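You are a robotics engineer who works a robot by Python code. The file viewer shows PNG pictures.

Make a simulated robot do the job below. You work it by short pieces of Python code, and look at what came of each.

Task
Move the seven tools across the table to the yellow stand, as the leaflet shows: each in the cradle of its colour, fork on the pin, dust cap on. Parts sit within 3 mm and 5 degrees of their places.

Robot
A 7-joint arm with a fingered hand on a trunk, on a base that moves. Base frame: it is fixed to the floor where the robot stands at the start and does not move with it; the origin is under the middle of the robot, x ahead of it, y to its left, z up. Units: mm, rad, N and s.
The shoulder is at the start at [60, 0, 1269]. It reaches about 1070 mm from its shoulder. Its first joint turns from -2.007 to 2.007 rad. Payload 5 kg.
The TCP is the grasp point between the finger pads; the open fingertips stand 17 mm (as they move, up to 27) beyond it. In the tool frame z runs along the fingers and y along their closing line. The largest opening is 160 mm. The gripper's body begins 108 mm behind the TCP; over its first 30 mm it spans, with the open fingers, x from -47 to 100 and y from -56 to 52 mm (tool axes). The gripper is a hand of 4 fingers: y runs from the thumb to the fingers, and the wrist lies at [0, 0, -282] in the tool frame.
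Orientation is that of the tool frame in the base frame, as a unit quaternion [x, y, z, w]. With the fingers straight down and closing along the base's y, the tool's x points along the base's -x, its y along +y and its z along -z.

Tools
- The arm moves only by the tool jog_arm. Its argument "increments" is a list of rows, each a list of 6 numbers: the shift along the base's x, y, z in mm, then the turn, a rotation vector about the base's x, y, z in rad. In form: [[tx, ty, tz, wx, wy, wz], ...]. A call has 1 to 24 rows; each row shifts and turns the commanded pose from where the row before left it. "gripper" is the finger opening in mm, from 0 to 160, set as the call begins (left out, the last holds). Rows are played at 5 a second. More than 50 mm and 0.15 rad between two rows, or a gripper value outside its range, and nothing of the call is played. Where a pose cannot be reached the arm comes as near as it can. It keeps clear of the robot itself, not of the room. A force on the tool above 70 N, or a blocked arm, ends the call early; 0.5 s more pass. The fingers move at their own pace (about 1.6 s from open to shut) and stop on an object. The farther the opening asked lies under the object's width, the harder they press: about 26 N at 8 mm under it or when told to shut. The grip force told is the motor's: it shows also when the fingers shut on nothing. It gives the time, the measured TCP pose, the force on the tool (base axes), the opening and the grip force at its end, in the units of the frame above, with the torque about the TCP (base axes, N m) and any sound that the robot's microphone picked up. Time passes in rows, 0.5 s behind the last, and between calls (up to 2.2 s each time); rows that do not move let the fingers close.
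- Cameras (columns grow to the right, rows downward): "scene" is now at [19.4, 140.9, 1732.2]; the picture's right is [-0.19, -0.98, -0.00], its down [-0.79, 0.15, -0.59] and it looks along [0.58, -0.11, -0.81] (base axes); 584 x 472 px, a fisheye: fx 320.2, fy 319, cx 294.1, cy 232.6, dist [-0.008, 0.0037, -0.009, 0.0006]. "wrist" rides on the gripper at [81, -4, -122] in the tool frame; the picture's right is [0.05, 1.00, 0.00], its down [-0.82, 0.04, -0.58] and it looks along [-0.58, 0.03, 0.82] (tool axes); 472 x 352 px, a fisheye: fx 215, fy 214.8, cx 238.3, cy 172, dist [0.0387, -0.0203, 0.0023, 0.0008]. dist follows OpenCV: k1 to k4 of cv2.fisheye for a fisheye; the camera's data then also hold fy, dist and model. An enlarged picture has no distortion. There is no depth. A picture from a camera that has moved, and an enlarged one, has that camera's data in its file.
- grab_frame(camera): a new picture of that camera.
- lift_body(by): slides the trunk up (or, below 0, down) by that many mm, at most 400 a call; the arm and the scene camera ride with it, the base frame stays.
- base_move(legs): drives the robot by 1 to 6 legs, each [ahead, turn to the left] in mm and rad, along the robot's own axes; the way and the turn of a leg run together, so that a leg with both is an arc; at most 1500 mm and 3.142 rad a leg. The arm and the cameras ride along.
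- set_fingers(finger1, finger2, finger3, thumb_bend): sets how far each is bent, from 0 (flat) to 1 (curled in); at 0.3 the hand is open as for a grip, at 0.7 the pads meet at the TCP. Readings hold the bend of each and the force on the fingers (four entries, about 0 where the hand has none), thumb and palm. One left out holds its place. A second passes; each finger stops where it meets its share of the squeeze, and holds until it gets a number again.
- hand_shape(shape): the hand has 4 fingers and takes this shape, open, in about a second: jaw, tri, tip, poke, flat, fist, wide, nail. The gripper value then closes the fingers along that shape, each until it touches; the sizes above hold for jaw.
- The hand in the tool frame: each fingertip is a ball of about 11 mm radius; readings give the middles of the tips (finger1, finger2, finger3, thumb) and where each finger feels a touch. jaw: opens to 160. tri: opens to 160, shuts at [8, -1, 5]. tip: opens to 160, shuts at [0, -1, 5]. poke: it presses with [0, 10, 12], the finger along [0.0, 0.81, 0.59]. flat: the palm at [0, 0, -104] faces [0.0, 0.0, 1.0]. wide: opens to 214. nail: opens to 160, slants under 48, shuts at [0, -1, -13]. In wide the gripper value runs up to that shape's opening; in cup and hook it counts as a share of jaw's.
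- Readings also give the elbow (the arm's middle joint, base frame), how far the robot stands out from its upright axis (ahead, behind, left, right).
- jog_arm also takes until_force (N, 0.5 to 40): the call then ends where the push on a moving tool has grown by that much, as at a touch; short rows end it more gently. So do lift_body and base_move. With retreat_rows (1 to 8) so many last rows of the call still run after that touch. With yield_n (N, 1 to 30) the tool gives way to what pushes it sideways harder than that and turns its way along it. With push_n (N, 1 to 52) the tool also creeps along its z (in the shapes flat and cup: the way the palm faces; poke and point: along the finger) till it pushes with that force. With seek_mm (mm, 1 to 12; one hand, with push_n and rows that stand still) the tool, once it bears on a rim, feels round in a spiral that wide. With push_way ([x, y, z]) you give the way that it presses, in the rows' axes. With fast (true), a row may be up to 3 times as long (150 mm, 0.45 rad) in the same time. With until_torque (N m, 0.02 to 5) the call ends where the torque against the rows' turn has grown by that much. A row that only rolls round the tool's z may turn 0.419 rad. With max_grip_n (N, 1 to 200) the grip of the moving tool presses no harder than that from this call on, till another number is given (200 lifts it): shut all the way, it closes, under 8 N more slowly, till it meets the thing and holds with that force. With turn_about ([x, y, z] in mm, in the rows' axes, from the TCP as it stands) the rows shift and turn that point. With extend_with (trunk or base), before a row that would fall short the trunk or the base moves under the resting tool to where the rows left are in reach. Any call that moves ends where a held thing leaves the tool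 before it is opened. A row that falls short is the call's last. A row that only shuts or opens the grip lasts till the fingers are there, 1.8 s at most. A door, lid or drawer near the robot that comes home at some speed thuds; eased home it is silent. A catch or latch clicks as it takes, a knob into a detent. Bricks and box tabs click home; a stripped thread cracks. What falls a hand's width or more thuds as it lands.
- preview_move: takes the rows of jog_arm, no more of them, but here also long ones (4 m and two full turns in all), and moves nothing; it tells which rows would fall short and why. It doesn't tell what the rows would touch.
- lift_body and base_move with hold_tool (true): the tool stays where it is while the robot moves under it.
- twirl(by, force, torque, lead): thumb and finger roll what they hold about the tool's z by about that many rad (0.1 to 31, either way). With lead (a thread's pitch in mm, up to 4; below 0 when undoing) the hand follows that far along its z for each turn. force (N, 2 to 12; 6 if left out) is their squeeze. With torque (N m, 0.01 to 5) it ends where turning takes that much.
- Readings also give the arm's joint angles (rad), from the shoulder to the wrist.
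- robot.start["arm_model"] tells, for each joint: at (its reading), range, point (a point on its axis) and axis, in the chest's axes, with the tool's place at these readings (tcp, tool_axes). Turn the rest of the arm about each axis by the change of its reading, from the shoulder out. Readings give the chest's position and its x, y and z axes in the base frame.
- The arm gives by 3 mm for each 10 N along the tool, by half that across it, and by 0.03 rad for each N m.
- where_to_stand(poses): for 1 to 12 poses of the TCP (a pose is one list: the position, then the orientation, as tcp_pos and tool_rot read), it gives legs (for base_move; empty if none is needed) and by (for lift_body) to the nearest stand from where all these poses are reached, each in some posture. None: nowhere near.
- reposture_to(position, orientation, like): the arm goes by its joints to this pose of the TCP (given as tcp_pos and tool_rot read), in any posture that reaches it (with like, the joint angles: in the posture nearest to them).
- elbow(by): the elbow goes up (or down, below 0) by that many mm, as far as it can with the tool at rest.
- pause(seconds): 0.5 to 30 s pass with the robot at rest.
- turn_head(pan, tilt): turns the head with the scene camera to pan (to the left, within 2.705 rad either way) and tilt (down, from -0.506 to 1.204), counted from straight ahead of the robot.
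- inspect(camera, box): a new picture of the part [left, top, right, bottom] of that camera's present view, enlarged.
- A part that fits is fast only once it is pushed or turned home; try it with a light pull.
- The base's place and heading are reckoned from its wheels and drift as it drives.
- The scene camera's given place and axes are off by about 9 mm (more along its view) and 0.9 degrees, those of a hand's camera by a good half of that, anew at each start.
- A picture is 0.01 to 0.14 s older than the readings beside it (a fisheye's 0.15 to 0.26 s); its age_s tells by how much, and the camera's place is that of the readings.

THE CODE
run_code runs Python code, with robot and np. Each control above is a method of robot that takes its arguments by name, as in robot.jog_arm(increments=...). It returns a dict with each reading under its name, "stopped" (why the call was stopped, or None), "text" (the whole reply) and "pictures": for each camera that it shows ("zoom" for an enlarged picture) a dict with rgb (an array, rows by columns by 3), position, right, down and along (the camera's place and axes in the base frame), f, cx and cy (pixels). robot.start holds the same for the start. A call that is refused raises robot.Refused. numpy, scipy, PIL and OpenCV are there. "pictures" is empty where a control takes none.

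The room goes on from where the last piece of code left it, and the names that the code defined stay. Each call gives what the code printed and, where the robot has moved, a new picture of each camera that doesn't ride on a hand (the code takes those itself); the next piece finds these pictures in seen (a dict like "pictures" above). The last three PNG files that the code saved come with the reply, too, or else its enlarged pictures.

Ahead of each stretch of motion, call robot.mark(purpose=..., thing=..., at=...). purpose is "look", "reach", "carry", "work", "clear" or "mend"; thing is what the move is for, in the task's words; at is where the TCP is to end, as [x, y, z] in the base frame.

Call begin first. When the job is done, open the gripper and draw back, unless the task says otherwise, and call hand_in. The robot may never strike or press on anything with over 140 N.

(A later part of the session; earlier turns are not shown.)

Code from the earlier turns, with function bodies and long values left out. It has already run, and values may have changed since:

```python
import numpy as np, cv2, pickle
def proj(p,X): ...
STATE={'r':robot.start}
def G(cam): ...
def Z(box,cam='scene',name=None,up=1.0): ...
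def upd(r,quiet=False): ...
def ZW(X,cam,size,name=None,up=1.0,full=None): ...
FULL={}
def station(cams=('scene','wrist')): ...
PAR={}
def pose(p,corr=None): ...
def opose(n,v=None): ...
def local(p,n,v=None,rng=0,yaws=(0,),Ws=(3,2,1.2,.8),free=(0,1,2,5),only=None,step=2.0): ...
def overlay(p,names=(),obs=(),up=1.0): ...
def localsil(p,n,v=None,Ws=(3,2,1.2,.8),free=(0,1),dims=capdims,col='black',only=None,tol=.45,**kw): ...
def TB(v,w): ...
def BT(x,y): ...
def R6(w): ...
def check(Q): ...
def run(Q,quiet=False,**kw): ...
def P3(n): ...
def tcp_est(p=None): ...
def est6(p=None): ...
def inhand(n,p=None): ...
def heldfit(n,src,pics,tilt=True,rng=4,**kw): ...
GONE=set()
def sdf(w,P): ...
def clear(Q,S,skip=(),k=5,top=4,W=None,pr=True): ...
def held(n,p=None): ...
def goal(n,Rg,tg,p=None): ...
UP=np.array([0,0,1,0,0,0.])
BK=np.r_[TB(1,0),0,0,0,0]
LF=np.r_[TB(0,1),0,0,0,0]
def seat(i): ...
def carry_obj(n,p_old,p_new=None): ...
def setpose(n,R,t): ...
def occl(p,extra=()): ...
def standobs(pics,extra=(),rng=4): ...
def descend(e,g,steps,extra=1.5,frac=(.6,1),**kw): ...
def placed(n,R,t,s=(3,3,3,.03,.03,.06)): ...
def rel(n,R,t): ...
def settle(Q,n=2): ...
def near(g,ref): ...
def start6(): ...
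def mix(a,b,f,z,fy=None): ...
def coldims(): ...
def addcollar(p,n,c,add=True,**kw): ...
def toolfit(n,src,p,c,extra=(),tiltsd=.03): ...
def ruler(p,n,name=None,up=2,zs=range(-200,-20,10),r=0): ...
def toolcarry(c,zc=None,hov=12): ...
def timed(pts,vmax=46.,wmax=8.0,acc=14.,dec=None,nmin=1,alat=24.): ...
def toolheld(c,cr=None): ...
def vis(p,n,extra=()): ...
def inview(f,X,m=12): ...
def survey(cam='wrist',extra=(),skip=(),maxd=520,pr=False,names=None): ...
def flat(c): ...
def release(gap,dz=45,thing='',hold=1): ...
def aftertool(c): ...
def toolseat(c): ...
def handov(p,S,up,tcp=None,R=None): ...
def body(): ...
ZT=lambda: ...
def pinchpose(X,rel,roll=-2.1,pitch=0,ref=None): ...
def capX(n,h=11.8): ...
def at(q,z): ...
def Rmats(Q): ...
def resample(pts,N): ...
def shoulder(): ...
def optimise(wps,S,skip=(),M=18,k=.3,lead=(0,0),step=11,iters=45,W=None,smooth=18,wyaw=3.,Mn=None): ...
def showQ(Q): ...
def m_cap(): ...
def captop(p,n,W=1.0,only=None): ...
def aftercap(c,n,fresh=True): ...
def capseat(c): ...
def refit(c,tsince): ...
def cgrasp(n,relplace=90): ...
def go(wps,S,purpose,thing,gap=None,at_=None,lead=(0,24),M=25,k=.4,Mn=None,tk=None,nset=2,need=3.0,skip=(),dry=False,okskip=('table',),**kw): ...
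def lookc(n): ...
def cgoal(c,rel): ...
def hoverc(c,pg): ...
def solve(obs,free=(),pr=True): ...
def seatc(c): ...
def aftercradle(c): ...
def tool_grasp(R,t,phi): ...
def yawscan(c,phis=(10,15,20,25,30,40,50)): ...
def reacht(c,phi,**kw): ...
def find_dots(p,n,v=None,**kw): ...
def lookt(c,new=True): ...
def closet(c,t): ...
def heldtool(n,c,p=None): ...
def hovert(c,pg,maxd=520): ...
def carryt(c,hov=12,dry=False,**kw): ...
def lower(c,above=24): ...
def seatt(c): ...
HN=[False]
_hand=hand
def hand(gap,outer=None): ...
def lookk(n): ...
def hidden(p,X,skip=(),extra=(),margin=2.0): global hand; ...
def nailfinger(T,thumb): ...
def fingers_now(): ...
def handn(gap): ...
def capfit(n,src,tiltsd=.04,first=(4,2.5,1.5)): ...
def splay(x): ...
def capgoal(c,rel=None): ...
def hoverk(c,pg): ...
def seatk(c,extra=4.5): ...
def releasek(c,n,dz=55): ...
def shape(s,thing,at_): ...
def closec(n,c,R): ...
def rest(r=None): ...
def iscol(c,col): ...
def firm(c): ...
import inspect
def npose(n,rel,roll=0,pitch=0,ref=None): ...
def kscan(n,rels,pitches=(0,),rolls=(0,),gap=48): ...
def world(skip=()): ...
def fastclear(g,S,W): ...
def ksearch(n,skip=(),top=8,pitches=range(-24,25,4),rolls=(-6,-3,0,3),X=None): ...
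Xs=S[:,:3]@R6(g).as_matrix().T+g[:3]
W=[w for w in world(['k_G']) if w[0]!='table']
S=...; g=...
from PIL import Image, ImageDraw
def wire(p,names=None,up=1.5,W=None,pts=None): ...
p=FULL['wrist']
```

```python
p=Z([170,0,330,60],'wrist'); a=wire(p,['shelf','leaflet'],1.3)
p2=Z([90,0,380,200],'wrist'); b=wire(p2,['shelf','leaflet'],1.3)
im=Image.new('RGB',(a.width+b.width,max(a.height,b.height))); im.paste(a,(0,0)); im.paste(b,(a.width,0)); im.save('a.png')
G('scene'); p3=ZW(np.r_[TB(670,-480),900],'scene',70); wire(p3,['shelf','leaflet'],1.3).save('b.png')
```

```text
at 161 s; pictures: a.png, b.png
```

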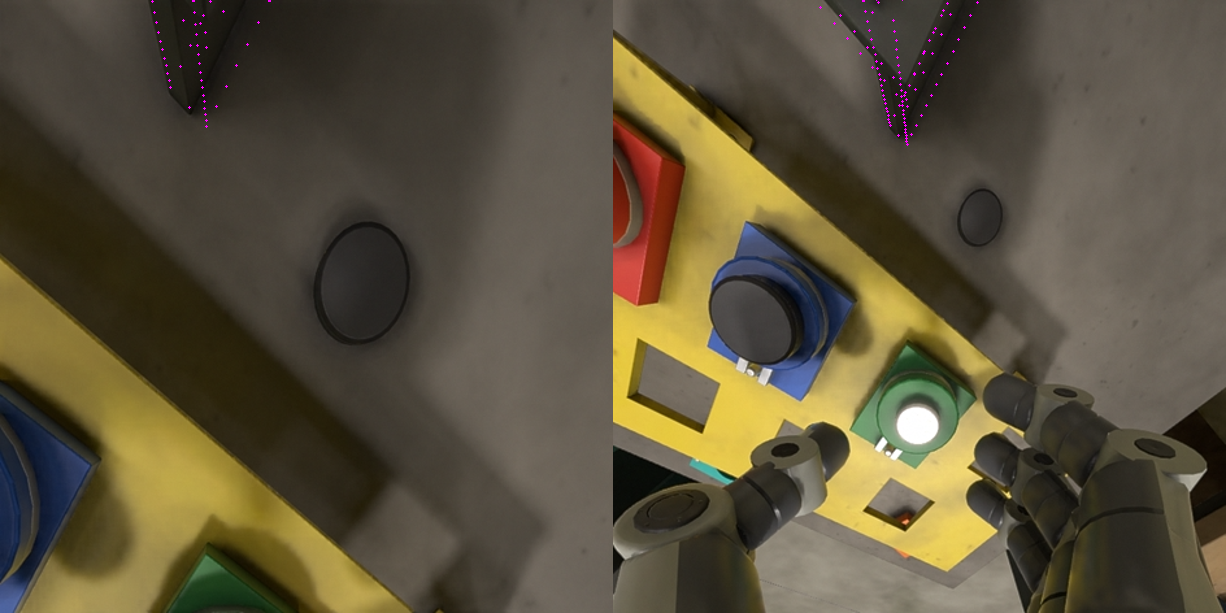

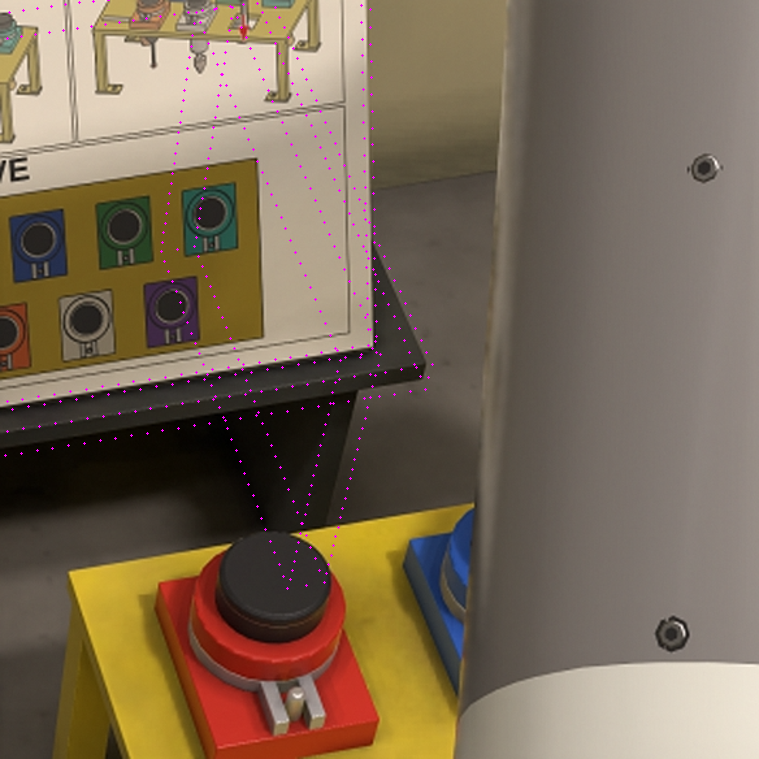

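```python
g=npose('k_G',200,-1.5,3.5); g[:3]+=R6(g).apply([0,2.5,0]); gh=g+24*UP; e=start6(); print(e,g)
mid=at(g,905)-45*LF+22*BK; mid[3]=g[3]+4
r=go([e,at(mix(e,mid,.6),975),mid,at(g,830)-22*LF+8*BK,gh],handn(48),'reach','dust cap for the green tool',48,at_=g,lead=(0,6),M=20,k=.5,dry=True)
```

```text
[ 690.89 -421.59  980.47  229.29   -0.24   -1.19] [ 805.49 -371.46  760.85  215.05    0.78   -3.73]
Traceback (most recent call last):
  File "code111", line 3, in <module>
    r=go([e,at(mix(e,mid,.6),975),mid,at(g,830)-22*LF+8*BK,gh],handn(48),'reach','dust cap for the green tool',48,at_=g,lead=(0,6),M=20,k=.5,dry=True)
               ~~~^^^^^^^^^^
TypeError: mix() missing 1 required positional argument: 'z'
at 161 s; pictures: none, as the robot has not moved
```

```python
WG=[e,mix(e,mid,.6,975),mid,at(g,830)-22*LF+8*BK,gh]
r=go(WG,handn(48),'reach','dust cap for the green tool',48,at_=g,lead=(0,6),M=20,k=.5,dry=True)
print(clear(np.array([e,e+UP]),handn(160)), clear(np.array([e,e+UP]),_hand(160)))
```

```text
13 rows [[557, -587, 980, 214], [563, -588, 977, 214], [581, -589, 968, 212], [609, -593, 951, 210], [644, -599, 924, 207], [669, -605, 890, 205], [678, -607, 854, 205], [683, -601, 826, 204], [684, -589, 806, 202], [683, -578, 794, 201], [681, -571, 787, 200], [681, -568, 785, 200], [681, -568, 785, 200], [681, -568, 785, 200]]
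  clear: [('shelf', (4.8, np.float64(11.0), [28, -43, -118])), ('stand', (11.7, np.float64(11.0), [-36, -32, -118])), ('k_G', (13.0, np.float64(11.0), [0, -36, -13])), ('shelf side', (13.7, np.float64(11.0), [0, -73, -40]))]
   every row is in reach
NOT RUN
  clear: [('k_E', (39.8, np.float64(0.0), [0, -92, -13])), ('t_blue', (47.2, np.float64(0.0), [0, -92, -13])), ('c_blue', (51.9, np.float64(0.0), [0, -92, -13])), ('stand', (72.5, np.float64(0.0), [-30, 111, -3]))]
  clear: [('k_E', (28.9, np.float64(0.0), [0, -93, 4])), ('t_blue', (34.1, np.float64(0.0), [0, -93, 4])), ('c_blue', (36.2, np.float64(0.0), [0, -93, 4])), ('stand', (62.0, np.float64(0.0), [0, -93, 4]))]
[('k_E', (39.8, np.float64(0.0), [0, -92, -13])), ('t_blue', (47.2, np.float64(0.0), [0, -92, -13])), ('c_blue', (51.9, np.float64(0.0), [0, -92, -13])), ('stand', (72.5, np.float64(0.0), [-30, 111, -3]))] [('k_E', (28.9, np.float64(0.0), [0, -93, 4])), ('t_blue', (34.1, np.float64(0.0), [0, -93, 4])), ('c_blue', (36.2, np.float64(0.0), [0, -93, 4])), ('stand', (62.0, np.float64(0.0), [0, -93, 4]))]
at 161 s; pictures: scene
```

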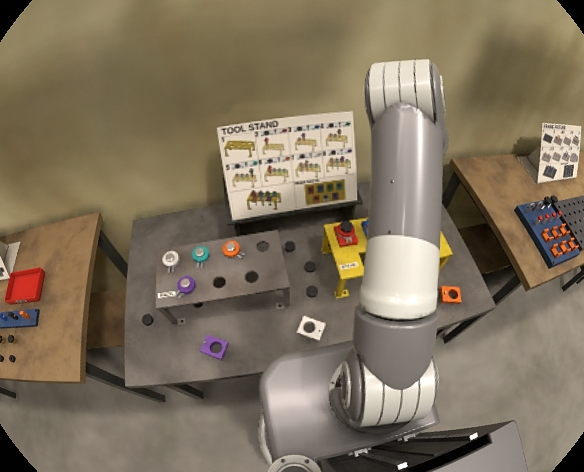

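```python
def gapclear(Q,g0,g1,rate=17):
    out=[]
    for i in range(len(Q)-1):
        gp=max(g1,g0-rate*max(0,i-0)) if g0>g1 else min(g1,g0+rate*1.4*(i+1))
        c=clear(Q[i:i+2],hand(gp),skip=['table'],top=1,pr=False); out.append((i,gp,c[0][0],c[0][1][0]))
        if gp==g1: break
    print('  while the fingers move:',min(out,key=lambda o:o[3])); return min(o[3] for o in out)
gh=g+24*UP-4*LF; WG=[e,mix(e,mid,.6,980),mid,at(g,830)-22*LF+8*BK,gh]
HN[0]=True; pts=optimise(WG,handn(64),lead=(0,6),M=22,k=.5,Mn={'table':1}); Q=settle(timed(pts,acc=10,dec=6,vmax=40,wmax=8),2); showQ(Q); c=clear(Q,handn(48),skip=['table']); m=gapclear(Q,160,48); ck=check(Q); print(ck); HN[0]=False
if m>8 and c[0][1][0]>5 and ck.startswith('every'):
    shape('nail','dust cap for the green tool',g)
    Q[0]=start6(); r=run(Q,gripper=48); station(); t=lookk('k_G')
    p=ZW(P3('k_G'),'wrist',300); wire(p,['shelf','leaflet','stand'],1.3).save('a.png'); print(r['fingertips'])
```

```text
15 rows [[557, -587, 980, 214], [561, -588, 979, 214], [573, -591, 974, 213], [592, -596, 965, 211], [619, -601, 950, 209], [647, -606, 927, 206], [670, -610, 898, 204], [680, -612, 865, 204], [684, -610, 837, 203], [685, -601, 815, 202], [685, -589, 801, 201], [683, -580, 792, 201], [681, -574, 787, 200], [681, -572, 785, 200], [681, -572, 785, 200], [681, -572, 785, 200]]
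  clear: [('shelf', (8.8, np.float64(13.0), [28, -43, -128])), ('k_G', (11.0, np.float64(13.0), [0, -36, -13])), ('stand', (11.7, np.float64(13.0), [-36, -32, -118])), ('shelf side', (15.3, np.float64(13.0), [0, -78, -49]))]
  while the fingers move: (3, 109, 'k_E', 6.3)
every row is in reach
at 161 s; pictures: scene
```

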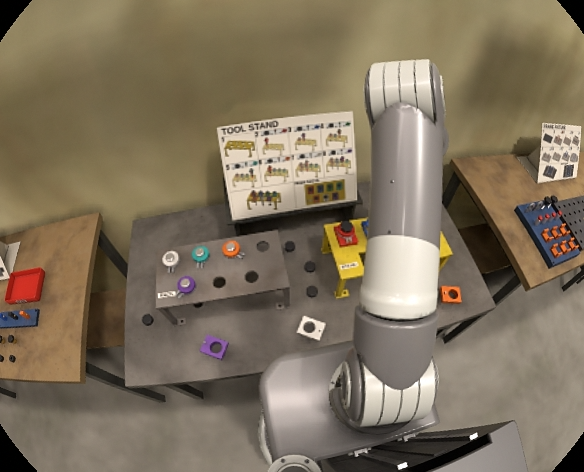

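```python
def P6(v,w,z,rel_,a=0,b=0): return np.r_[TB(v,w),z,rel_+15.1,a,b]
WG=[e,P6(625,-604,978,211),P6(682,-614,925,205,*g[4:]*.6),P6(686,-608,840,203,*g[4:]),gh]
HN[0]=True; pts=optimise(WG,handn(64),lead=(70,6),M=22,k=.5,Mn={'table':1}); Q=settle(timed(pts,acc=10,dec=6,vmax=40,wmax=8),2); showQ(Q); c=clear(Q,handn(48),skip=['table']); m=gapclear(Q,160,48); ck=check(Q); print(ck); HN[0]=False
if m>8 and c[0][1][0]>5 and ck.startswith('every'):
    shape('nail','dust cap for the green tool',g)
    Q[0]=start6(); r=run(Q,gripper=48); station(); t=lookk('k_G')
    p=ZW(P3('k_G'),'wrist',300); wire(p,['shelf','leaflet','stand'],1.3).save('a.png'); print(r['fingertips'])
```

```text
15 rows [[557, -587, 980, 214], [562, -588, 980, 214], [575, -592, 980, 213], [598, -597, 978, 212], [627, -604, 969, 210], [652, -609, 942, 208], [668, -612, 907, 207], [678, -612, 872, 205], [682, -609, 842, 204], [683, -601, 819, 203], [683, -589, 803, 202], [682, -580, 793, 201], [681, -574, 787, 200], [681, -572, 785, 200], [681, -572, 785, 200], [681, -572, 785, 200]]
  clear: [('shelf', (8.8, np.float64(13.0), [28, -43, -128])), ('k_G', (11.0, np.float64(13.0), [0, -36, -13])), ('stand', (11.7, np.float64(13.0), [-36, -32, -118])), ('shelf side', (15.3, np.float64(13.0), [0, -78, -49]))]
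  while the fingers move: (5, 75, 'stand', 22.0)
every row is in reach
t 161.7 tcp [690.0, -422.3, 981.5] yaw -130.72 tilt [ 1.06 -0.39] F [0.4, -1.0, 0.2] T [-0.01, 0.01, -0.03] gap 159.9 grip 0.0 | stopped: None
t 164.9 tcp [806.0, -375.7, 784.9] yaw -145.36 tilt [3.78 0.58] F [0.4, 0.2, -0.1] T [0.01, 0.01, 0.0] gap 48.6 grip 0.1 | stopped: None
   extra {'mean force': [0.02, -0.15, 0.02], "joints allow a turn about the tool's z of": [3.142, -3.84]}
   rows 15 err [-0.53 -0.37  0.05 -0.36 -0.2  -0.06]
st_wrist_164.9 [ 1.37  0.24  0.14  0.01 -0.04  0.01] +- [0.26 0.24 0.31 0.08 0.08 0.09]
    [('k_G', 66, 0.1)]
cap in hand [ 0.3  -7.34  8.72] 66
[[29.8, 121.9, -11.8], [-0.5, 35.1, -12.4], [-29.9, 124.4, -14.5], [-0.2, -36.4, -14.3]]
at 165 s; pictures: scene, a.png
```

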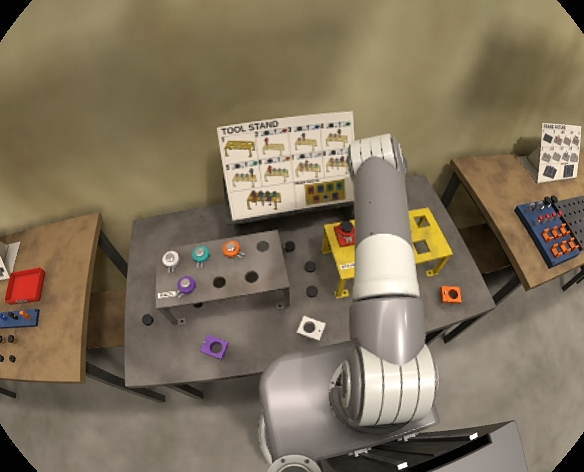

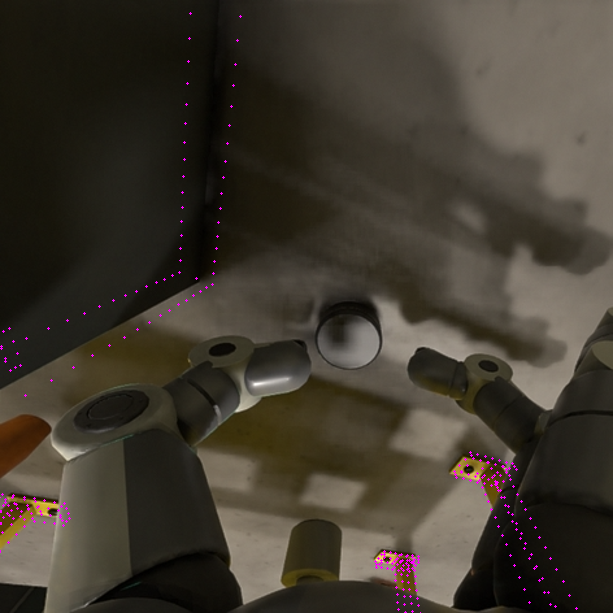

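```python
def downk(n,thing,yoff=-.7,zin=-14.7,uf=12):
    e=est6(); t,R=inhand(n); g=e.copy(); Rt=R6(e); g[:3]=P3(n)-Rt.apply([0,yoff,zin]); d=g-e
    Q=np.array([e,e+d*np.r_[.7,.7,.2,0,0,0],e+d*np.r_[1,1,.45,0,0,0],e+d*np.r_[1,1,.7,0,0,0],e+d*np.r_[1,1,.9,0,0,0],g,g])
    clear(Q,handn(48),skip=['table',n]); robot.mark(purpose='reach',thing=thing,at=[float(x) for x in g[:3]])
    r=run(Q,until_force=uf); print(r['fingertips'],r['finger forces']); return r
def closek(n):
    r=upd(robot.jog_arm(increments=[[0]*6]*3,gripper=0,max_grip_n=6)); print(r['fingertips'],r['finger forces'])
    station(); so=survey(skip=[n],maxd=400)
    if so: solve(so)
    capfit('h',n); GONE.add(n); return r
r=downk('k_G','dust cap for the green tool',yoff=-2.5)
if not r['stopped']: closek('k_G')
```

```text
clear: [('shelf', (4.0, np.float64(4.0), [28, -43, -148])), ('stand', (9.6, np.float64(5.0), [-36, -32, -148])), ('shelf side', (13.3, np.float64(2.0), [0, -73, -40])), ('leaflet', (23.9, np.float64(4.6), [28, -43, -168]))]
t 166.4 tcp [804.0, -369.8, 760.4] yaw -145.35 tilt [3.71 0.8 ] F [-0.4, 0.1, -0.5] T [0.02, -0.01, 0.03] gap 48.6 grip 0.1 | stopped: None
   extra {"joints allow a turn about the tool's z of": [3.142, -3.84]}
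   rows 6 err [-1.11  1.11 -0.44 -0.09  0.05  0.13]
[[29.8, 121.9, -11.8], [-0.5, 35.1, -12.4], [-29.9, 124.4, -14.5], [-0.2, -36.4, -14.3]] [0.1, 0.0, 0.0, 0.0, 0.0, 0.0]
t 168.3 tcp [805.5, -372.3, 762.7] yaw -145.26 tilt [4.1  0.32] F [1.4, -0.8, 2.7] T [-0.38, -0.16, 0.05] gap 33.5 grip 6.6 | stopped: None
   extra {'mean force': [0.2, -0.48, 0.65], 'touch': [[30.4, 105.1, 8.5], [0.6, 17.2, -11.8], [-30.2, 109.5, 5.3], [-0.9, -19.4, -11.9]], "joints allow a turn about the tool's z of": [3.142, -3.84]}
[[30.2, 106.8, -1.3], [-0.1, 27.4, -12.1], [-29.7, 110.1, -3.2], [-0.1, -29.7, -13.7]] [0.7, 4.5, 2.9, 0.1, 4.5, 0.0]
h [ 804.57 -371.02  776.89   -2.01   -1.42    0.  ] +- [0.13 0.09 0.25 0.32 0.31 0.  ]
   n [37, 59] rms [0.11, 0.1] in hand [  0.65  -1.13 -13.89] tilt in hand [ 3.42 -0.24]
at 168 s; pictures: scene, b.png
```

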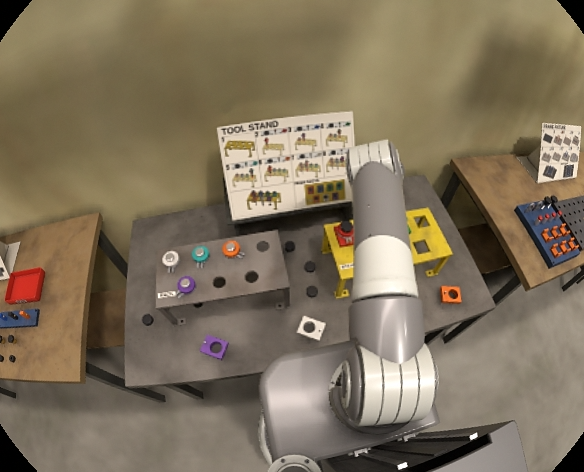

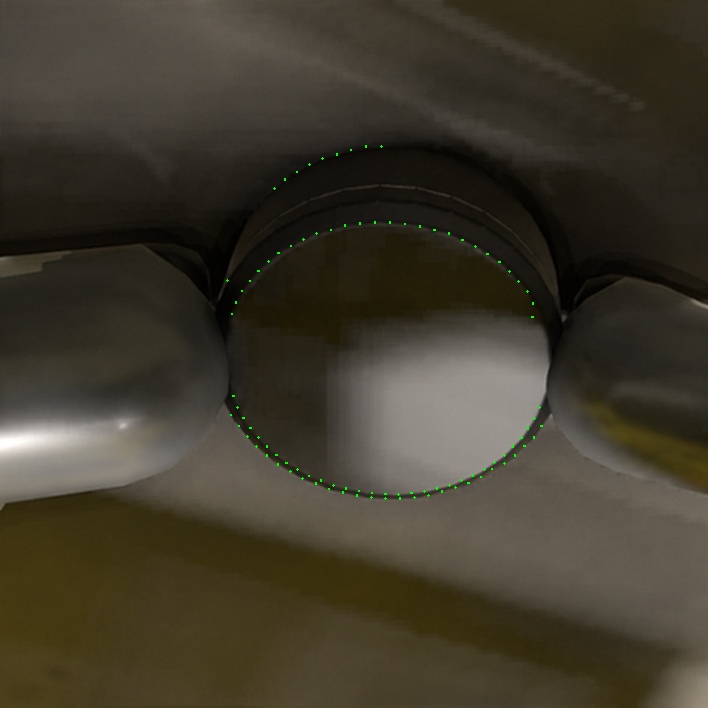

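```python
def capyaws(c,rels):
    W=[w for w in world(['t_'+c,'c_'+c]) if w[0]!='table']; out=[]
    for r_ in rels:
        g=capgoal(c,r_); b=fastclear(g-3*UP,handn(47),W); out.append('%d:%s %.0f'%(r_,b[1],b[0]))
    print(' | '.join(out))
capyaws('green',range(195,300,10))
e=start6(); gk=capgoal('green',225); gh=gk+14*UP; S=np.vstack([handn(38),held('h')]); pg=FULL['wrist']
WG=[e,e+8*UP-2*LF,P6(684,-585,800,201,*e[4:]),P6(686,-608,850,204,*e[4:]),P6(678,-612,935,210,*e[4:]),P6(610,-598,985,220,*gk[4:]),gh+16*UP,gh]
r=go(WG,S,'carry','dust cap for the green tool',at_=gk,lead=(8,12),M=20,k=.5,tk=dict(acc=9,dec=6,vmax=42),Mn={'t_green':8},dry=True)
```

```text
195:k_E 6 | 205:t_blue 13 | 215:t_blue 22 | 225:stand 23 | 235:stand 30 | 245:stand 34 | 255:stand 34 | 265:stand 34 | 275:stand 34 | 285:shelf 29 | 295:shelf 24
15 rows [[681, -569, 763, 200], [682, -572, 766, 200], [685, -579, 777, 202], [689, -590, 796, 204], [689, -599, 826, 207], [682, -603, 865, 210], [666, -601, 904, 212], [641, -599, 932, 216], [615, -596, 952, 219], [592, -593, 966, 221], [572, -591, 971, 223], [560, -590, 963, 225], [558, -589, 955, 225], [557, -589, 952, 225], [557, -589, 952, 225], [557, -589, 952, 225]]
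  clear: [('shelf', (3.9, np.float64(0.0), [28, -43, -148])), ('t_green', (4.5, np.float64(13.0), [-1, -13, -7])), ('stand', (9.9, np.float64(0.0), [-36, -32, -138])), ('shelf side', (13.8, np.float64(0.0), [0, -75, -49]))]
   every row is in reach
NOT RUN
at 168 s; pictures: scene
```

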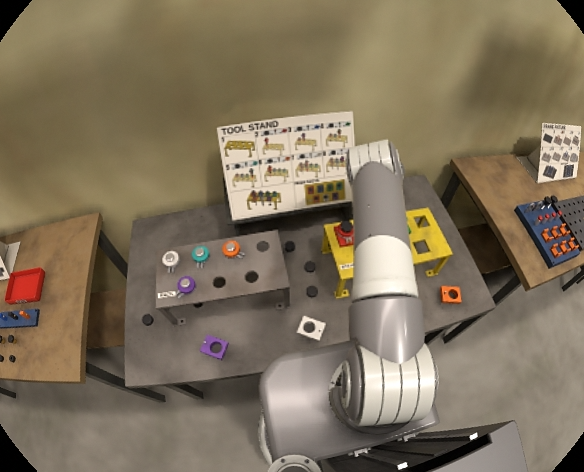

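```python
r=go(WG,S,'carry','dust cap for the green tool',at_=gk,lead=(8,16),M=22,k=.5,tk=dict(acc=9,dec=6,vmax=42))
if r: print(r['finger forces']); hoverk('green',pg)
```

```text
16 rows [[681, -569, 763, 200], [682, -572, 766, 200], [685, -578, 775, 202], [689, -589, 791, 204], [691, -600, 816, 207], [687, -606, 851, 209], [676, -605, 888, 211], [656, -601, 921, 214], [632, -597, 944, 217], [608, -594, 960, 220], [587, -592, 970, 222], [569, -591, 971, 224], [560, -590, 962, 225], [558, -589, 954, 225], [557, -589, 952, 225], [557, -589, 952, 225], [557, -589, 952, 225]]
  clear: [('shelf', (3.9, np.float64(0.0), [28, -43, -148])), ('t_green', (4.5, np.float64(14.0), [-1, -13, -7])), ('stand', (9.9, np.float64(0.0), [-36, -32, -138])), ('shelf side', (13.8, np.float64(0.0), [0, -75, -49]))]
   every row is in reach
t 171.7 tcp [690.8, -422.4, 949.9] yaw -119.82 tilt [0.68 3.17] F [-0.3, 1.1, -0.9] T [-0.05, -0.01, -0.01] gap 33.2 grip 5.8 | stopped: None
   extra {'mean force': [0.12, -0.12, -0.25], 'touch': [None, [0.7, 17.9, -12.0], None, [-0.5, -19.5, -11.8]], "joints allow a turn about the tool's z of": [4.363, -3.491]}
   rows 16 err [-0.79  1.45 -1.88  0.13  0.09  0.83]
[0.0, 4.4, 0.1, 0.1, 4.4, 0.0]
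   dropped c_green 3.1
st_wrist_171.7 [ 1.43  0.67  1.    0.17  0.15 -0.08] +- [0.07 0.08 0.06 0.02 0.02 0.01]
    [('c_blue', 51, 0.19), ('k_E', 64, 0.16), ('stand', 147, 0.11), ('stand', 144, 0.07), ('stand', 31, 0.1), ('stand', 15, 0.11)]
h [ 689.99 -421.75  964.16   -0.05    0.7     0.  ] +- [0.11 0.14 0.27 0.32 0.31 0.  ]
   n [36, 59] rms [0.09, 0.04] in hand [  0.43  -1.08 -13.62] tilt in hand [ 3.67 -0.54]
goal-est [  0.74  -1.7  -12.47   0.02   0.05  -0.7 ] adj [1.43 0.67 1.  ]
at 172 s; pictures: scene, b.png, a.png
```

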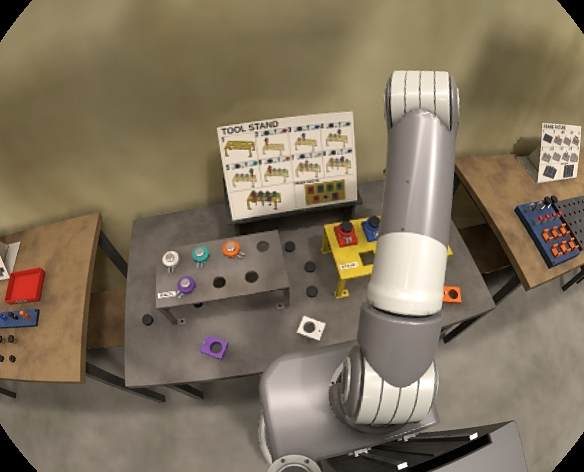

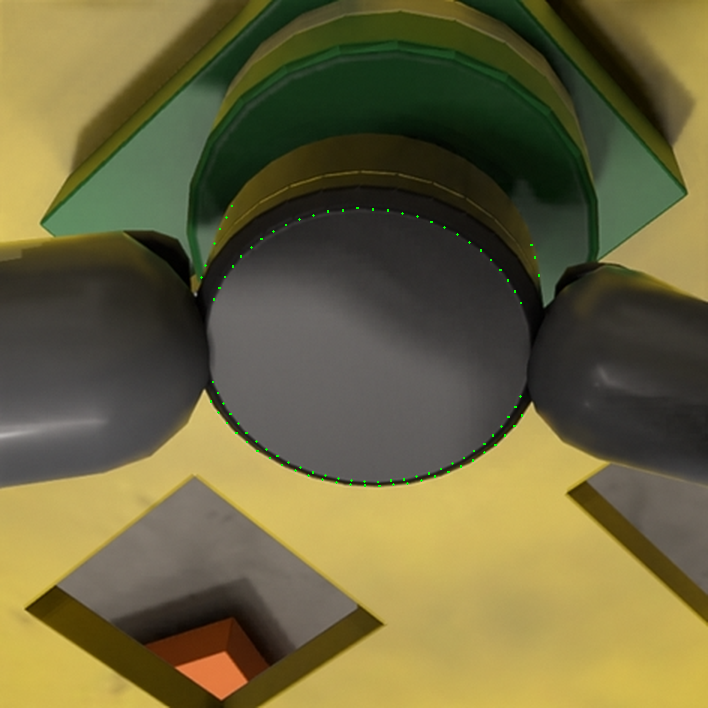

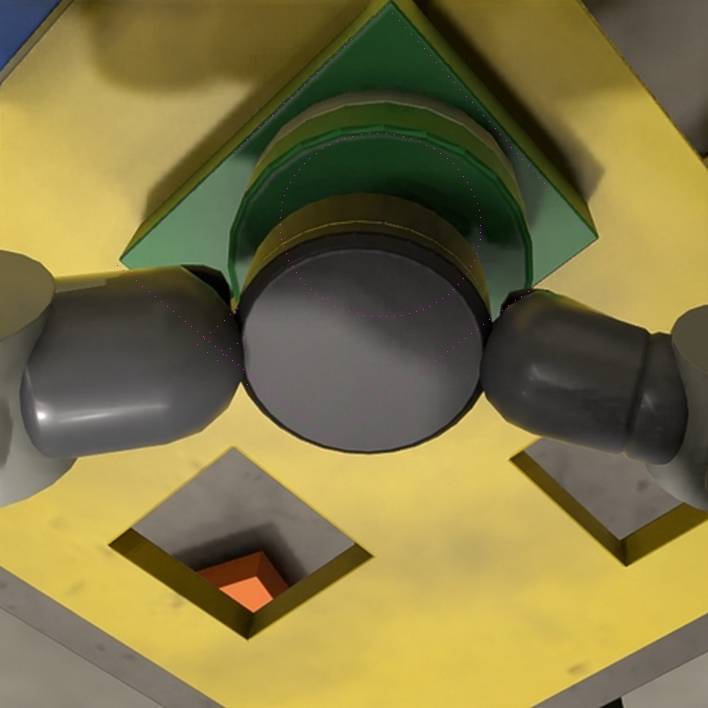

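```python
def collarcheck(c):
    n='t_'+c; p=ZW(P3(n),'wrist',120); v0=PAR[n].copy(); o_,_=pose(p); Sx=np.vstack([held('h'),handn(34)]); P_,R_=tcp_est(p); Sw=Sx[:,:3]@R_.T+P_
    def only(Pm,N,K):
        R,t=opose(n); X=Pm@R.T+t; d=X-o_; d/=np.linalg.norm(d,axis=1)[:,None]; dc=Sw-o_; l=np.linalg.norm(dc,axis=1)
        return ~(np.arccos(np.clip(d@(dc/l[:,None]).T,-1,1))<np.arcsin(np.clip((Sx[:,3]+1.5)/l,0,1))).any(1)
    o1=localsil(p,n,Ws=(2,1.2,.8),dims=coldims,col=c+'~',thr=5,only=only,free=(0,1))
    if o1: print('collar says',(o1['v'][:2]-v0[:2]).round(2),len(o1['K'])); overlay(p,[],[o1],1.5).save('a.png')
    PAR[n][:]=v0; return o1
o1=collarcheck('green')
ph=ZW(P3('c_green'),'wrist',150); v0=PAR['c_green'].copy(); o=local(ph,'c_green',rng=3,only=vis(ph,'c_green')); print('cradle says',(o['v']-v0).round(2),len(o['K'])); PAR['c_green'][:]=v0
```

```text
collar says [-0.16 -0.21] 15
cradle says [ 0.68 -0.08 -0.75  0.    0.   -0.01] 40
at 172 s; pictures: a.png
```

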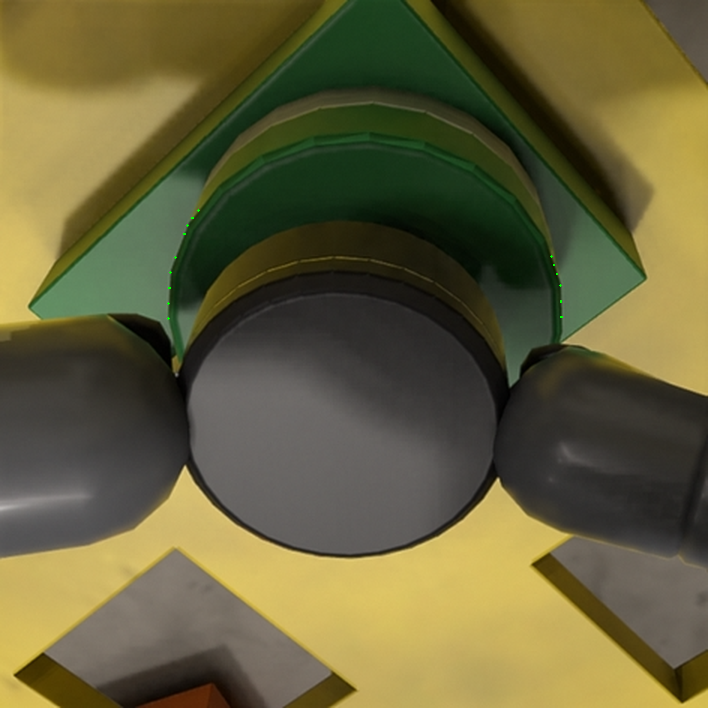

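```python
R,t=seat(2); print('tool vs nominal',R.T@(P3('t_green')-t))
r=seatk('green'); print(r['text'][-300:])
```

```text
tool vs nominal [-1.51 -0.54 29.46]
t 174.3 tcp [689.7, -425.2, 935.8] yaw -119.68 tilt [1.64 3.34] F [-1.1, 0.8, 6.4] T [-0.05, 0.0, -0.01] gap 31.9 grip 14.4 | stopped: None
   extra {'touch': [None, [0.4, 17.9, -11.8], None, [-1.2, -18.7, -13.3]], "joints allow a turn about the tool's z of": [4.189, -3.491], 'heard': 'snap'}
   rows 12 err [-1.92 -1.64  2.25  0.08 -0.12 -0.29]
[[29.5, 95.1, 5.2], [-0.4, 25.8, -11.8], [-29.5, 93.7, 5.6], [0.2, -28.5, -14.7]] [0.0, 13.8, 0.0, 0.0, 15.3, 0.0] target z 938.1
nk travel left (down, up): [-878.0, 112.0]
robot x, y, heading: [67.8, -265.5, 0.256]
stands out: [669.0, 302.0, 345.0, 416.0]
chest position: [66.4, -265.7, 1270.8]
chest axes: [[0.9675, 0.2529, 0.0003], [-0.2529, 0.9675, -0.0003], [-0.0004, 0.0002, 1.0]]
head pan, tilt: [-0.194, 0.939]
heard: snap
at 174 s; pictures: scene
```

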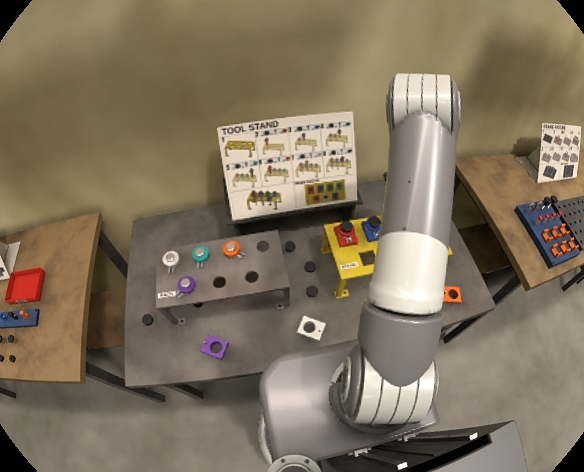

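```python
r=releasek('green','k_G')
for rp in (270,90):
    g=cgrasp('c_teal',rp); print(rp,g[3]-15.1,BT(*g[:2]),clear(np.array([g+40*UP,g]),_hand(84),skip=['table','c_teal'],pr=False)[:2])
print(STATE['r']['joint angles'])
```

```text
t 176.2 tcp [691.5, -424.5, 990.7] yaw -119.68 tilt [1.64 3.34] F [0.2, 0.5, 0.4] T [-0.01, -0.04, -0.01] gap 47.7 grip 0.0 | stopped: None
   extra {'mean force': [-0.41, 0.04, -0.33], "joints allow a turn about the tool's z of": [4.538, -3.316]}
   rows 9 err [ 1.8  0.7 -3.1  0.   0.   0. ]
   dropped c_green 2.6
st_wrist_176.2 [-0.47 -0.54 -0.54  0.11  0.06 -0.02] +- [0.04 0.04 0.04 0.01 0.01 0.01]
    [('c_blue', 77, 0.2), ('c_teal', 73, 0.11), ('c_orange', 57, 0.08), ('k_E', 65, 0.14), ('stand', 153, 0.11), ('stand', 153, 0.09), ('stand', 21, 0.14), ('t_green', 24, 0.23), ('t_green', 28, 0.15)]
k_G [ 690.47 -423.53  952.02   -0.03   -0.14    0.  ] +- [0.07 0.1  0.27 0.39 0.42 0.  ]
   cap less boss [-0.01  0.01  4.98] [69, 72]
270 174.55310395162815 [ 294.3  -470.63] [('stand', (13.0, np.float64(1.0), [90, -17, -124])), ('stand leg', (89.8, np.float64(0.0), [5, -79, -55]))]
90 -5.44689604837186 [ 294.3  -470.63] [('stand', (58.0, np.float64(0.0), [-35, 71, -57])), ('stand leg foot', (67.8, np.float64(1.0), [-35, 66, -16]))]
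[0.291, 0.78, -0.407, 1.639, 0.229, 0.955, -0.408]
at 176 s; pictures: scene, b.png
```

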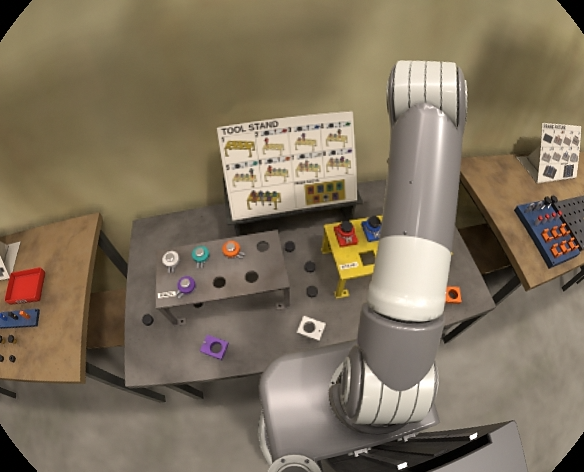

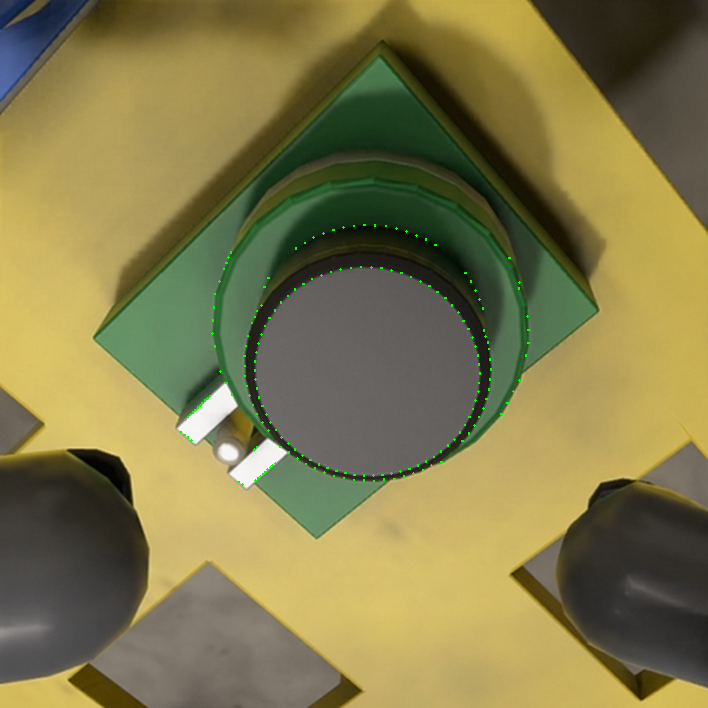

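```python
aftercradle('green'); rel('t_green',*toolseat('green'))
e=start6(); g=near(cgrasp('c_teal',270),e[3]); print(e,g)
WG=[e,P6(440,-540,985,208),P6(310,-480,940,183),at(g,860)-8*BK,g+24*UP,g]
HN[0]=False; pts=optimise(WG,hand(84),lead=(0,24),M=25,k=.4,Mn={'table':1}); Q=settle(timed(pts,acc=14,dec=7,vmax=48,wmax=8.4),2); showQ(Q); c=clear(Q,hand(84),skip=['table']); m=gapclear(Q,160,84); ck=check(Q); print(ck); HN[0]=True
if m>8 and c[0][1][0]>3 and ck.startswith('every'):
    shape('jaw','teal cradle',g); Q[0]=start6(); r=run(Q,gripper=84); c,R=lookc('c_teal')
```

```text
st_wrist_176.2 [-0.49 -0.54 -0.55  0.1   0.06 -0.03] +- [0.03 0.03 0.03 0.01 0.01 0.  ]
    [('c_blue', 71, 0.21), ('c_teal', 74, 0.1), ('c_orange', 57, 0.08), ('k_E', 66, 0.12), ('k_G', 64, 0.11), ('stand', 150, 0.11), ('stand', 153, 0.07), ('stand', 23, 0.14), ('c_green', 72, 0.03)]
c_green off [-0.47 -0.17 -0.27] rot [ 0.01  0.09 -0.01]
c_green off [-0.53 -0.2  -0.09] rot [-0.    0.01 -0.02]
t_green off [-0.87 -0.29  0.1 ] rot [ 0.   -0.01  1.02]
[ 691.96 -423.69  991.81  240.28    3.3    -1.61] [ 406.74 -377.71  788.41  189.65    0.      0.  ]
16 rows [[558, -589, 992, 225], [552, -587, 992, 224], [533, -579, 994, 221], [502, -567, 996, 216], [461, -550, 991, 209], [420, -532, 976, 201], [381, -515, 958, 194], [345, -498, 934, 187], [322, -483, 901, 182], [307, -472, 869, 178], [298, -468, 841, 176], [294, -469, 818, 175], [294, -471, 802, 175], [294, -470, 792, 175], [294, -471, 788, 175], [294, -471, 788, 175], [294, -471, 788, 175]]
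  clear: [('c_teal', (5.2, np.float64(13.0), [0, 52, 6])), ('stand', (13.0, np.float64(14.0), [90, -17, -124])), ('k_G', (23.2, np.float64(3.6), [30, 52, 6])), ('t_green', (30.1, np.float64(3.4), [30, 52, 6]))]
  while the fingers move: (3, 109, 'k_G', 22.5)
every row is in reach
t 177.1 tcp [691.4, -424.5, 990.6] yaw -119.67 tilt [1.42 3.48] F [0.0, 0.9, 0.4] T [-0.01, 0.02, -0.04] gap 159.0 grip 0.0 | stopped: None
t 180.8 tcp [406.4, -379.3, 788.1] yaw -170.60 tilt [ 0.24 -0.1 ] F [0.8, 0.7, 0.3] T [-0.01, 0.04, 0.0] gap 84.1 grip 0.1 | stopped: None
   extra {'mean force': [0.38, 0.18, 0.09], "joints allow a turn about the tool's z of": [3.316, -6.283]}
   rows 16 err [-0.34 -1.59 -0.31 -0.25 -0.1  -0.24]
st_wrist_180.8 [ 0.83  0.5  -0.67  0.03 -0.12  0.01] +- [0.11 0.09 0.12 0.02 0.05 0.02]
    [('c_white', 69, 0.17), ('c_teal', 125, 0.12)]
block centre in hand [ 0.43 -0.13  1.8 ] yaw off 0.25
at 181 s; pictures: scene, a.png
```

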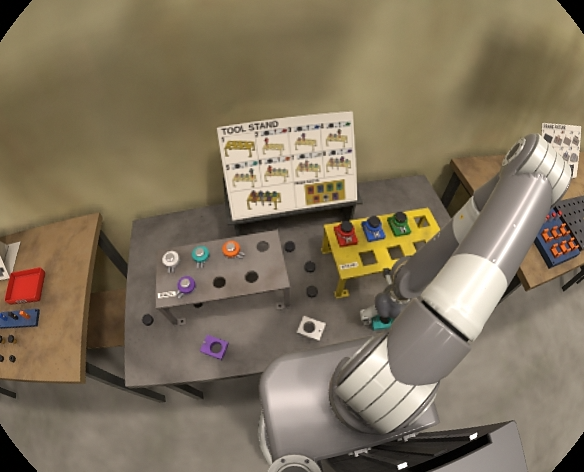

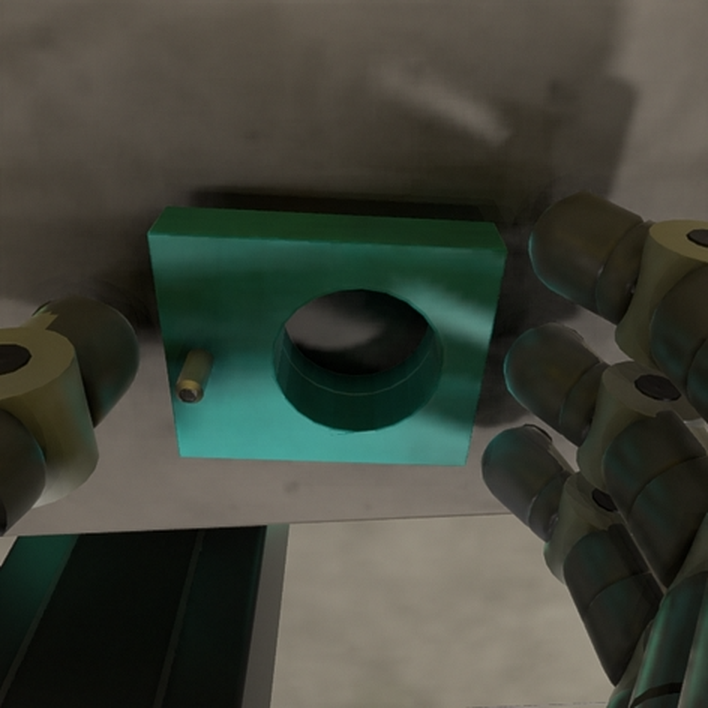

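```python
closec('c_teal',c,R)
e=start6(); g=cgoal('teal',270); g[4:]=0; gh=g+16*UP; S=np.vstack([hand(67),held('h')]); pg=FULL['wrist']; print(e,g)
WC=[e,e+15*UP,P6(292,-490,860,185),P6(330,-580,950,215),P6(480,-680,985,255),gh+25*UP,gh]
r=go(WC,S,'carry','teal cradle',lead=(12,13),at_=g,dry=True)
```

```text
t 182.1 tcp [407.5, -379.4, 787.8] yaw -170.60 tilt [ 0.24 -0.1 ] F [-0.6, 0.0, -0.2] T [0.02, -0.01, 0.01] gap 66.1 grip 22.7 | stopped: None
   extra {'mean force': [0.25, -0.26, -0.22], 'touch': [[28.5, 35.4, 5.8], [0.4, 36.3, 5.9], [-28.3, 36.5, 6.0], [-0.5, -36.2, 3.4]], "joints allow a turn about the tool's z of": [3.316, -6.283]}
   rows 4 err [ 0.6  -0.66 -0.61 -0.01  0.04  0.21]
[6.5, 6.2, 6.7, 0.1, 19.4, 0.1]
h [ 407.22 -383.98  786.4    -0.36   -0.31   99.69] +- [0.07 0.05 0.12 0.19 0.13 0.09]
   block centre in hand [-0.12 -1.69  1.01] 126
[ 406.75 -378.92  787.5   189.38   -0.17   -0.3 ] [ 709.14 -516.29  918.73  285.12    0.      0.  ]
20 rows [[294, -472, 787, 174], [294, -472, 794, 174], [295, -476, 813, 176], [300, -488, 842, 181], [309, -508, 876, 189], [319, -528, 906, 197], [333, -548, 931, 205], [354, -567, 946, 213], [379, -586, 954, 221], [406, -604, 959, 229], [433, -622, 964, 237], [461, -640, 967, 245], [487, -654, 969, 252], [508, -665, 969, 258], [526, -674, 966, 263], [540, -680, 960, 267], [549, -683, 947, 270], [550, -683, 938, 270], [550, -683, 935, 270], [550, -683, 935, 270], [550, -683, 935, 270]]
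  clear: [('stand', (7.9, np.float64(18.0), [21, -16, 22])), ('k_G', (24.8, np.float64(12.2), [30, 44, 6])), ('stand leg', (25.6, np.float64(18.0), [-21, 26, 22])), ('t_green', (26.2, np.float64(12.2), [30, 44, 6]))]
   every row is in reach
NOT RUN
at 182 s; pictures: scene, 719_zoom.png
```

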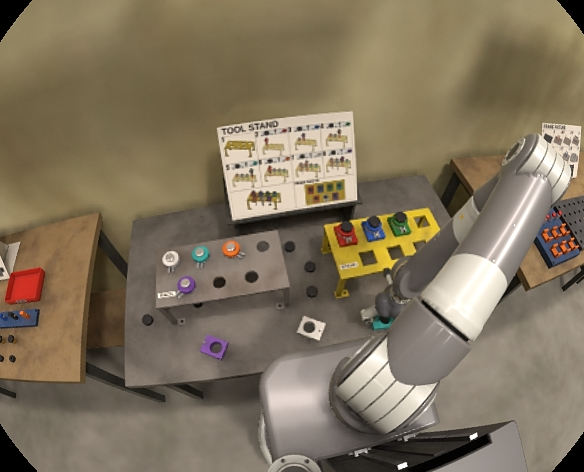

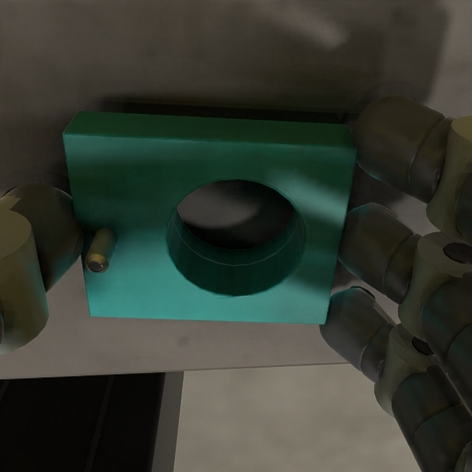

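```python
r=go(WC,S,'carry','teal cradle',lead=(12,13),at_=g,nset=3)
if r: hoverc('teal',pg)
```

```text
21 rows [[294, -472, 787, 174], [294, -472, 794, 174], [295, -476, 813, 176], [300, -488, 842, 181], [309, -508, 876, 189], [319, -528, 906, 197], [333, -548, 931, 205], [354, -567, 946, 213], [379, -586, 954, 221], [406, -604, 959, 229], [433, -622, 964, 237], [461, -640, 967, 245], [487, -654, 969, 252], [508, -665, 969, 258], [526, -674, 966, 263], [540, -680, 960, 267], [549, -683, 947, 270], [550, -683, 938, 270], [550, -683, 935, 270], [550, -683, 935, 270], [550, -683, 935, 270], [550, -683, 935, 270]]
  clear: [('stand', (7.9, np.float64(18.0), [21, -16, 22])), ('k_G', (24.8, np.float64(12.2), [30, 44, 6])), ('stand leg', (25.6, np.float64(18.0), [-21, 26, 22])), ('t_green', (26.2, np.float64(12.2), [30, 44, 6]))]
   every row is in reach
t 186.6 tcp [710.7, -517.8, 933.6] yaw -74.72 tilt [ 0.25 -0.05] F [-0.5, 0.4, -1.1] T [0.0, 0.0, -0.02] gap 66.7 grip 17.8 | stopped: None
   extra {'mean force': [0.1, -0.04, -1.13], 'touch': [[29.1, 35.1, 6.5], [0.4, 35.4, 5.8], [-29.5, 35.4, 6.1], [0.0, -36.8, 5.0]], "joints allow a turn about the tool's z of": [5.061, -2.443]}
   rows 21 err [ 1.56 -1.51 -1.13  0.16 -0.05 -0.25]
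st_wrist_186.6 [-0.58 -0.35 -0.87  0.04  0.15 -0.06] +- [0.16 0.1  0.24 0.04 0.04 0.04]
    [('c_orange', 49, 0.08), ('stand', 105, 0.11)]
h [ 715.4  -515.79  933.3    -0.45    0.34  195.42] +- [0.05 0.07 0.11 0.14 0.2  0.1 ]
   block centre in hand [-0.28 -1.29  0.68] 137
goal-est [ -1.11   0.8  -15.62   0.02   0.45  -0.34]
at 187 s; pictures: scene, a.png
```

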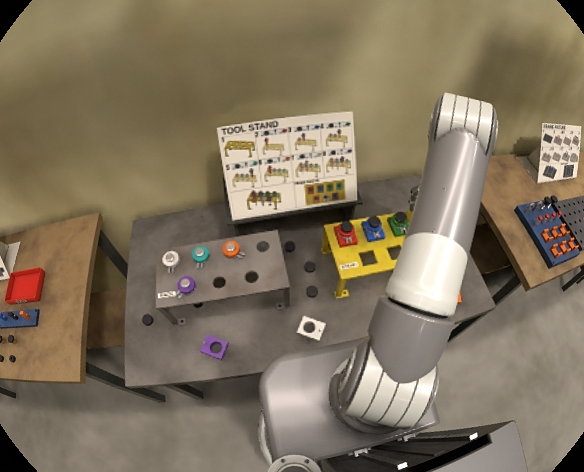

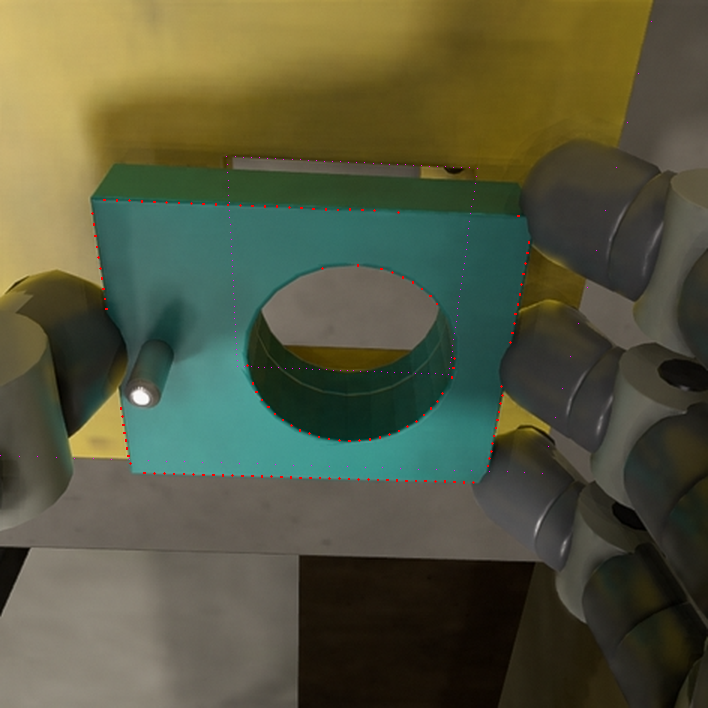

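```python
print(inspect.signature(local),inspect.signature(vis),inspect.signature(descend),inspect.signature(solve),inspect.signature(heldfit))
def occl(p,n,Sx,m=1.0):
    o_,_=pose(p); P_,R_=tcp_est(p); Sw=Sx[:,:3]@R_.T+P_; dc=Sw-o_; l=np.linalg.norm(dc,axis=1); ang=np.arcsin(np.clip((Sx[:,3]+m)/l,0,1))
    def only(Pm,N,K):
        R,t=opose(n); X=Pm@R.T+t; d=X-o_; d/=np.linalg.norm(d,axis=1)[:,None]
        return ~(np.arccos(np.clip(d@(dc/l[:,None]).T,-1,1))<ang).any(1)
    return only
R,t=seat(3); ph=ZW(t+R@[0,-24,-16],'wrist',90); wire(ph,['xx'],1); overlay(ph,['stand'],[],2).save('a.png')
```

```text
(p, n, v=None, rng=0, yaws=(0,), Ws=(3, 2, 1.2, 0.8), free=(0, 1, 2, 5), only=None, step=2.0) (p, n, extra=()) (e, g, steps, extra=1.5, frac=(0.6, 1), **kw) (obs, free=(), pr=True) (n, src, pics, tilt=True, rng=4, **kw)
at 187 s; pictures: a.png
```

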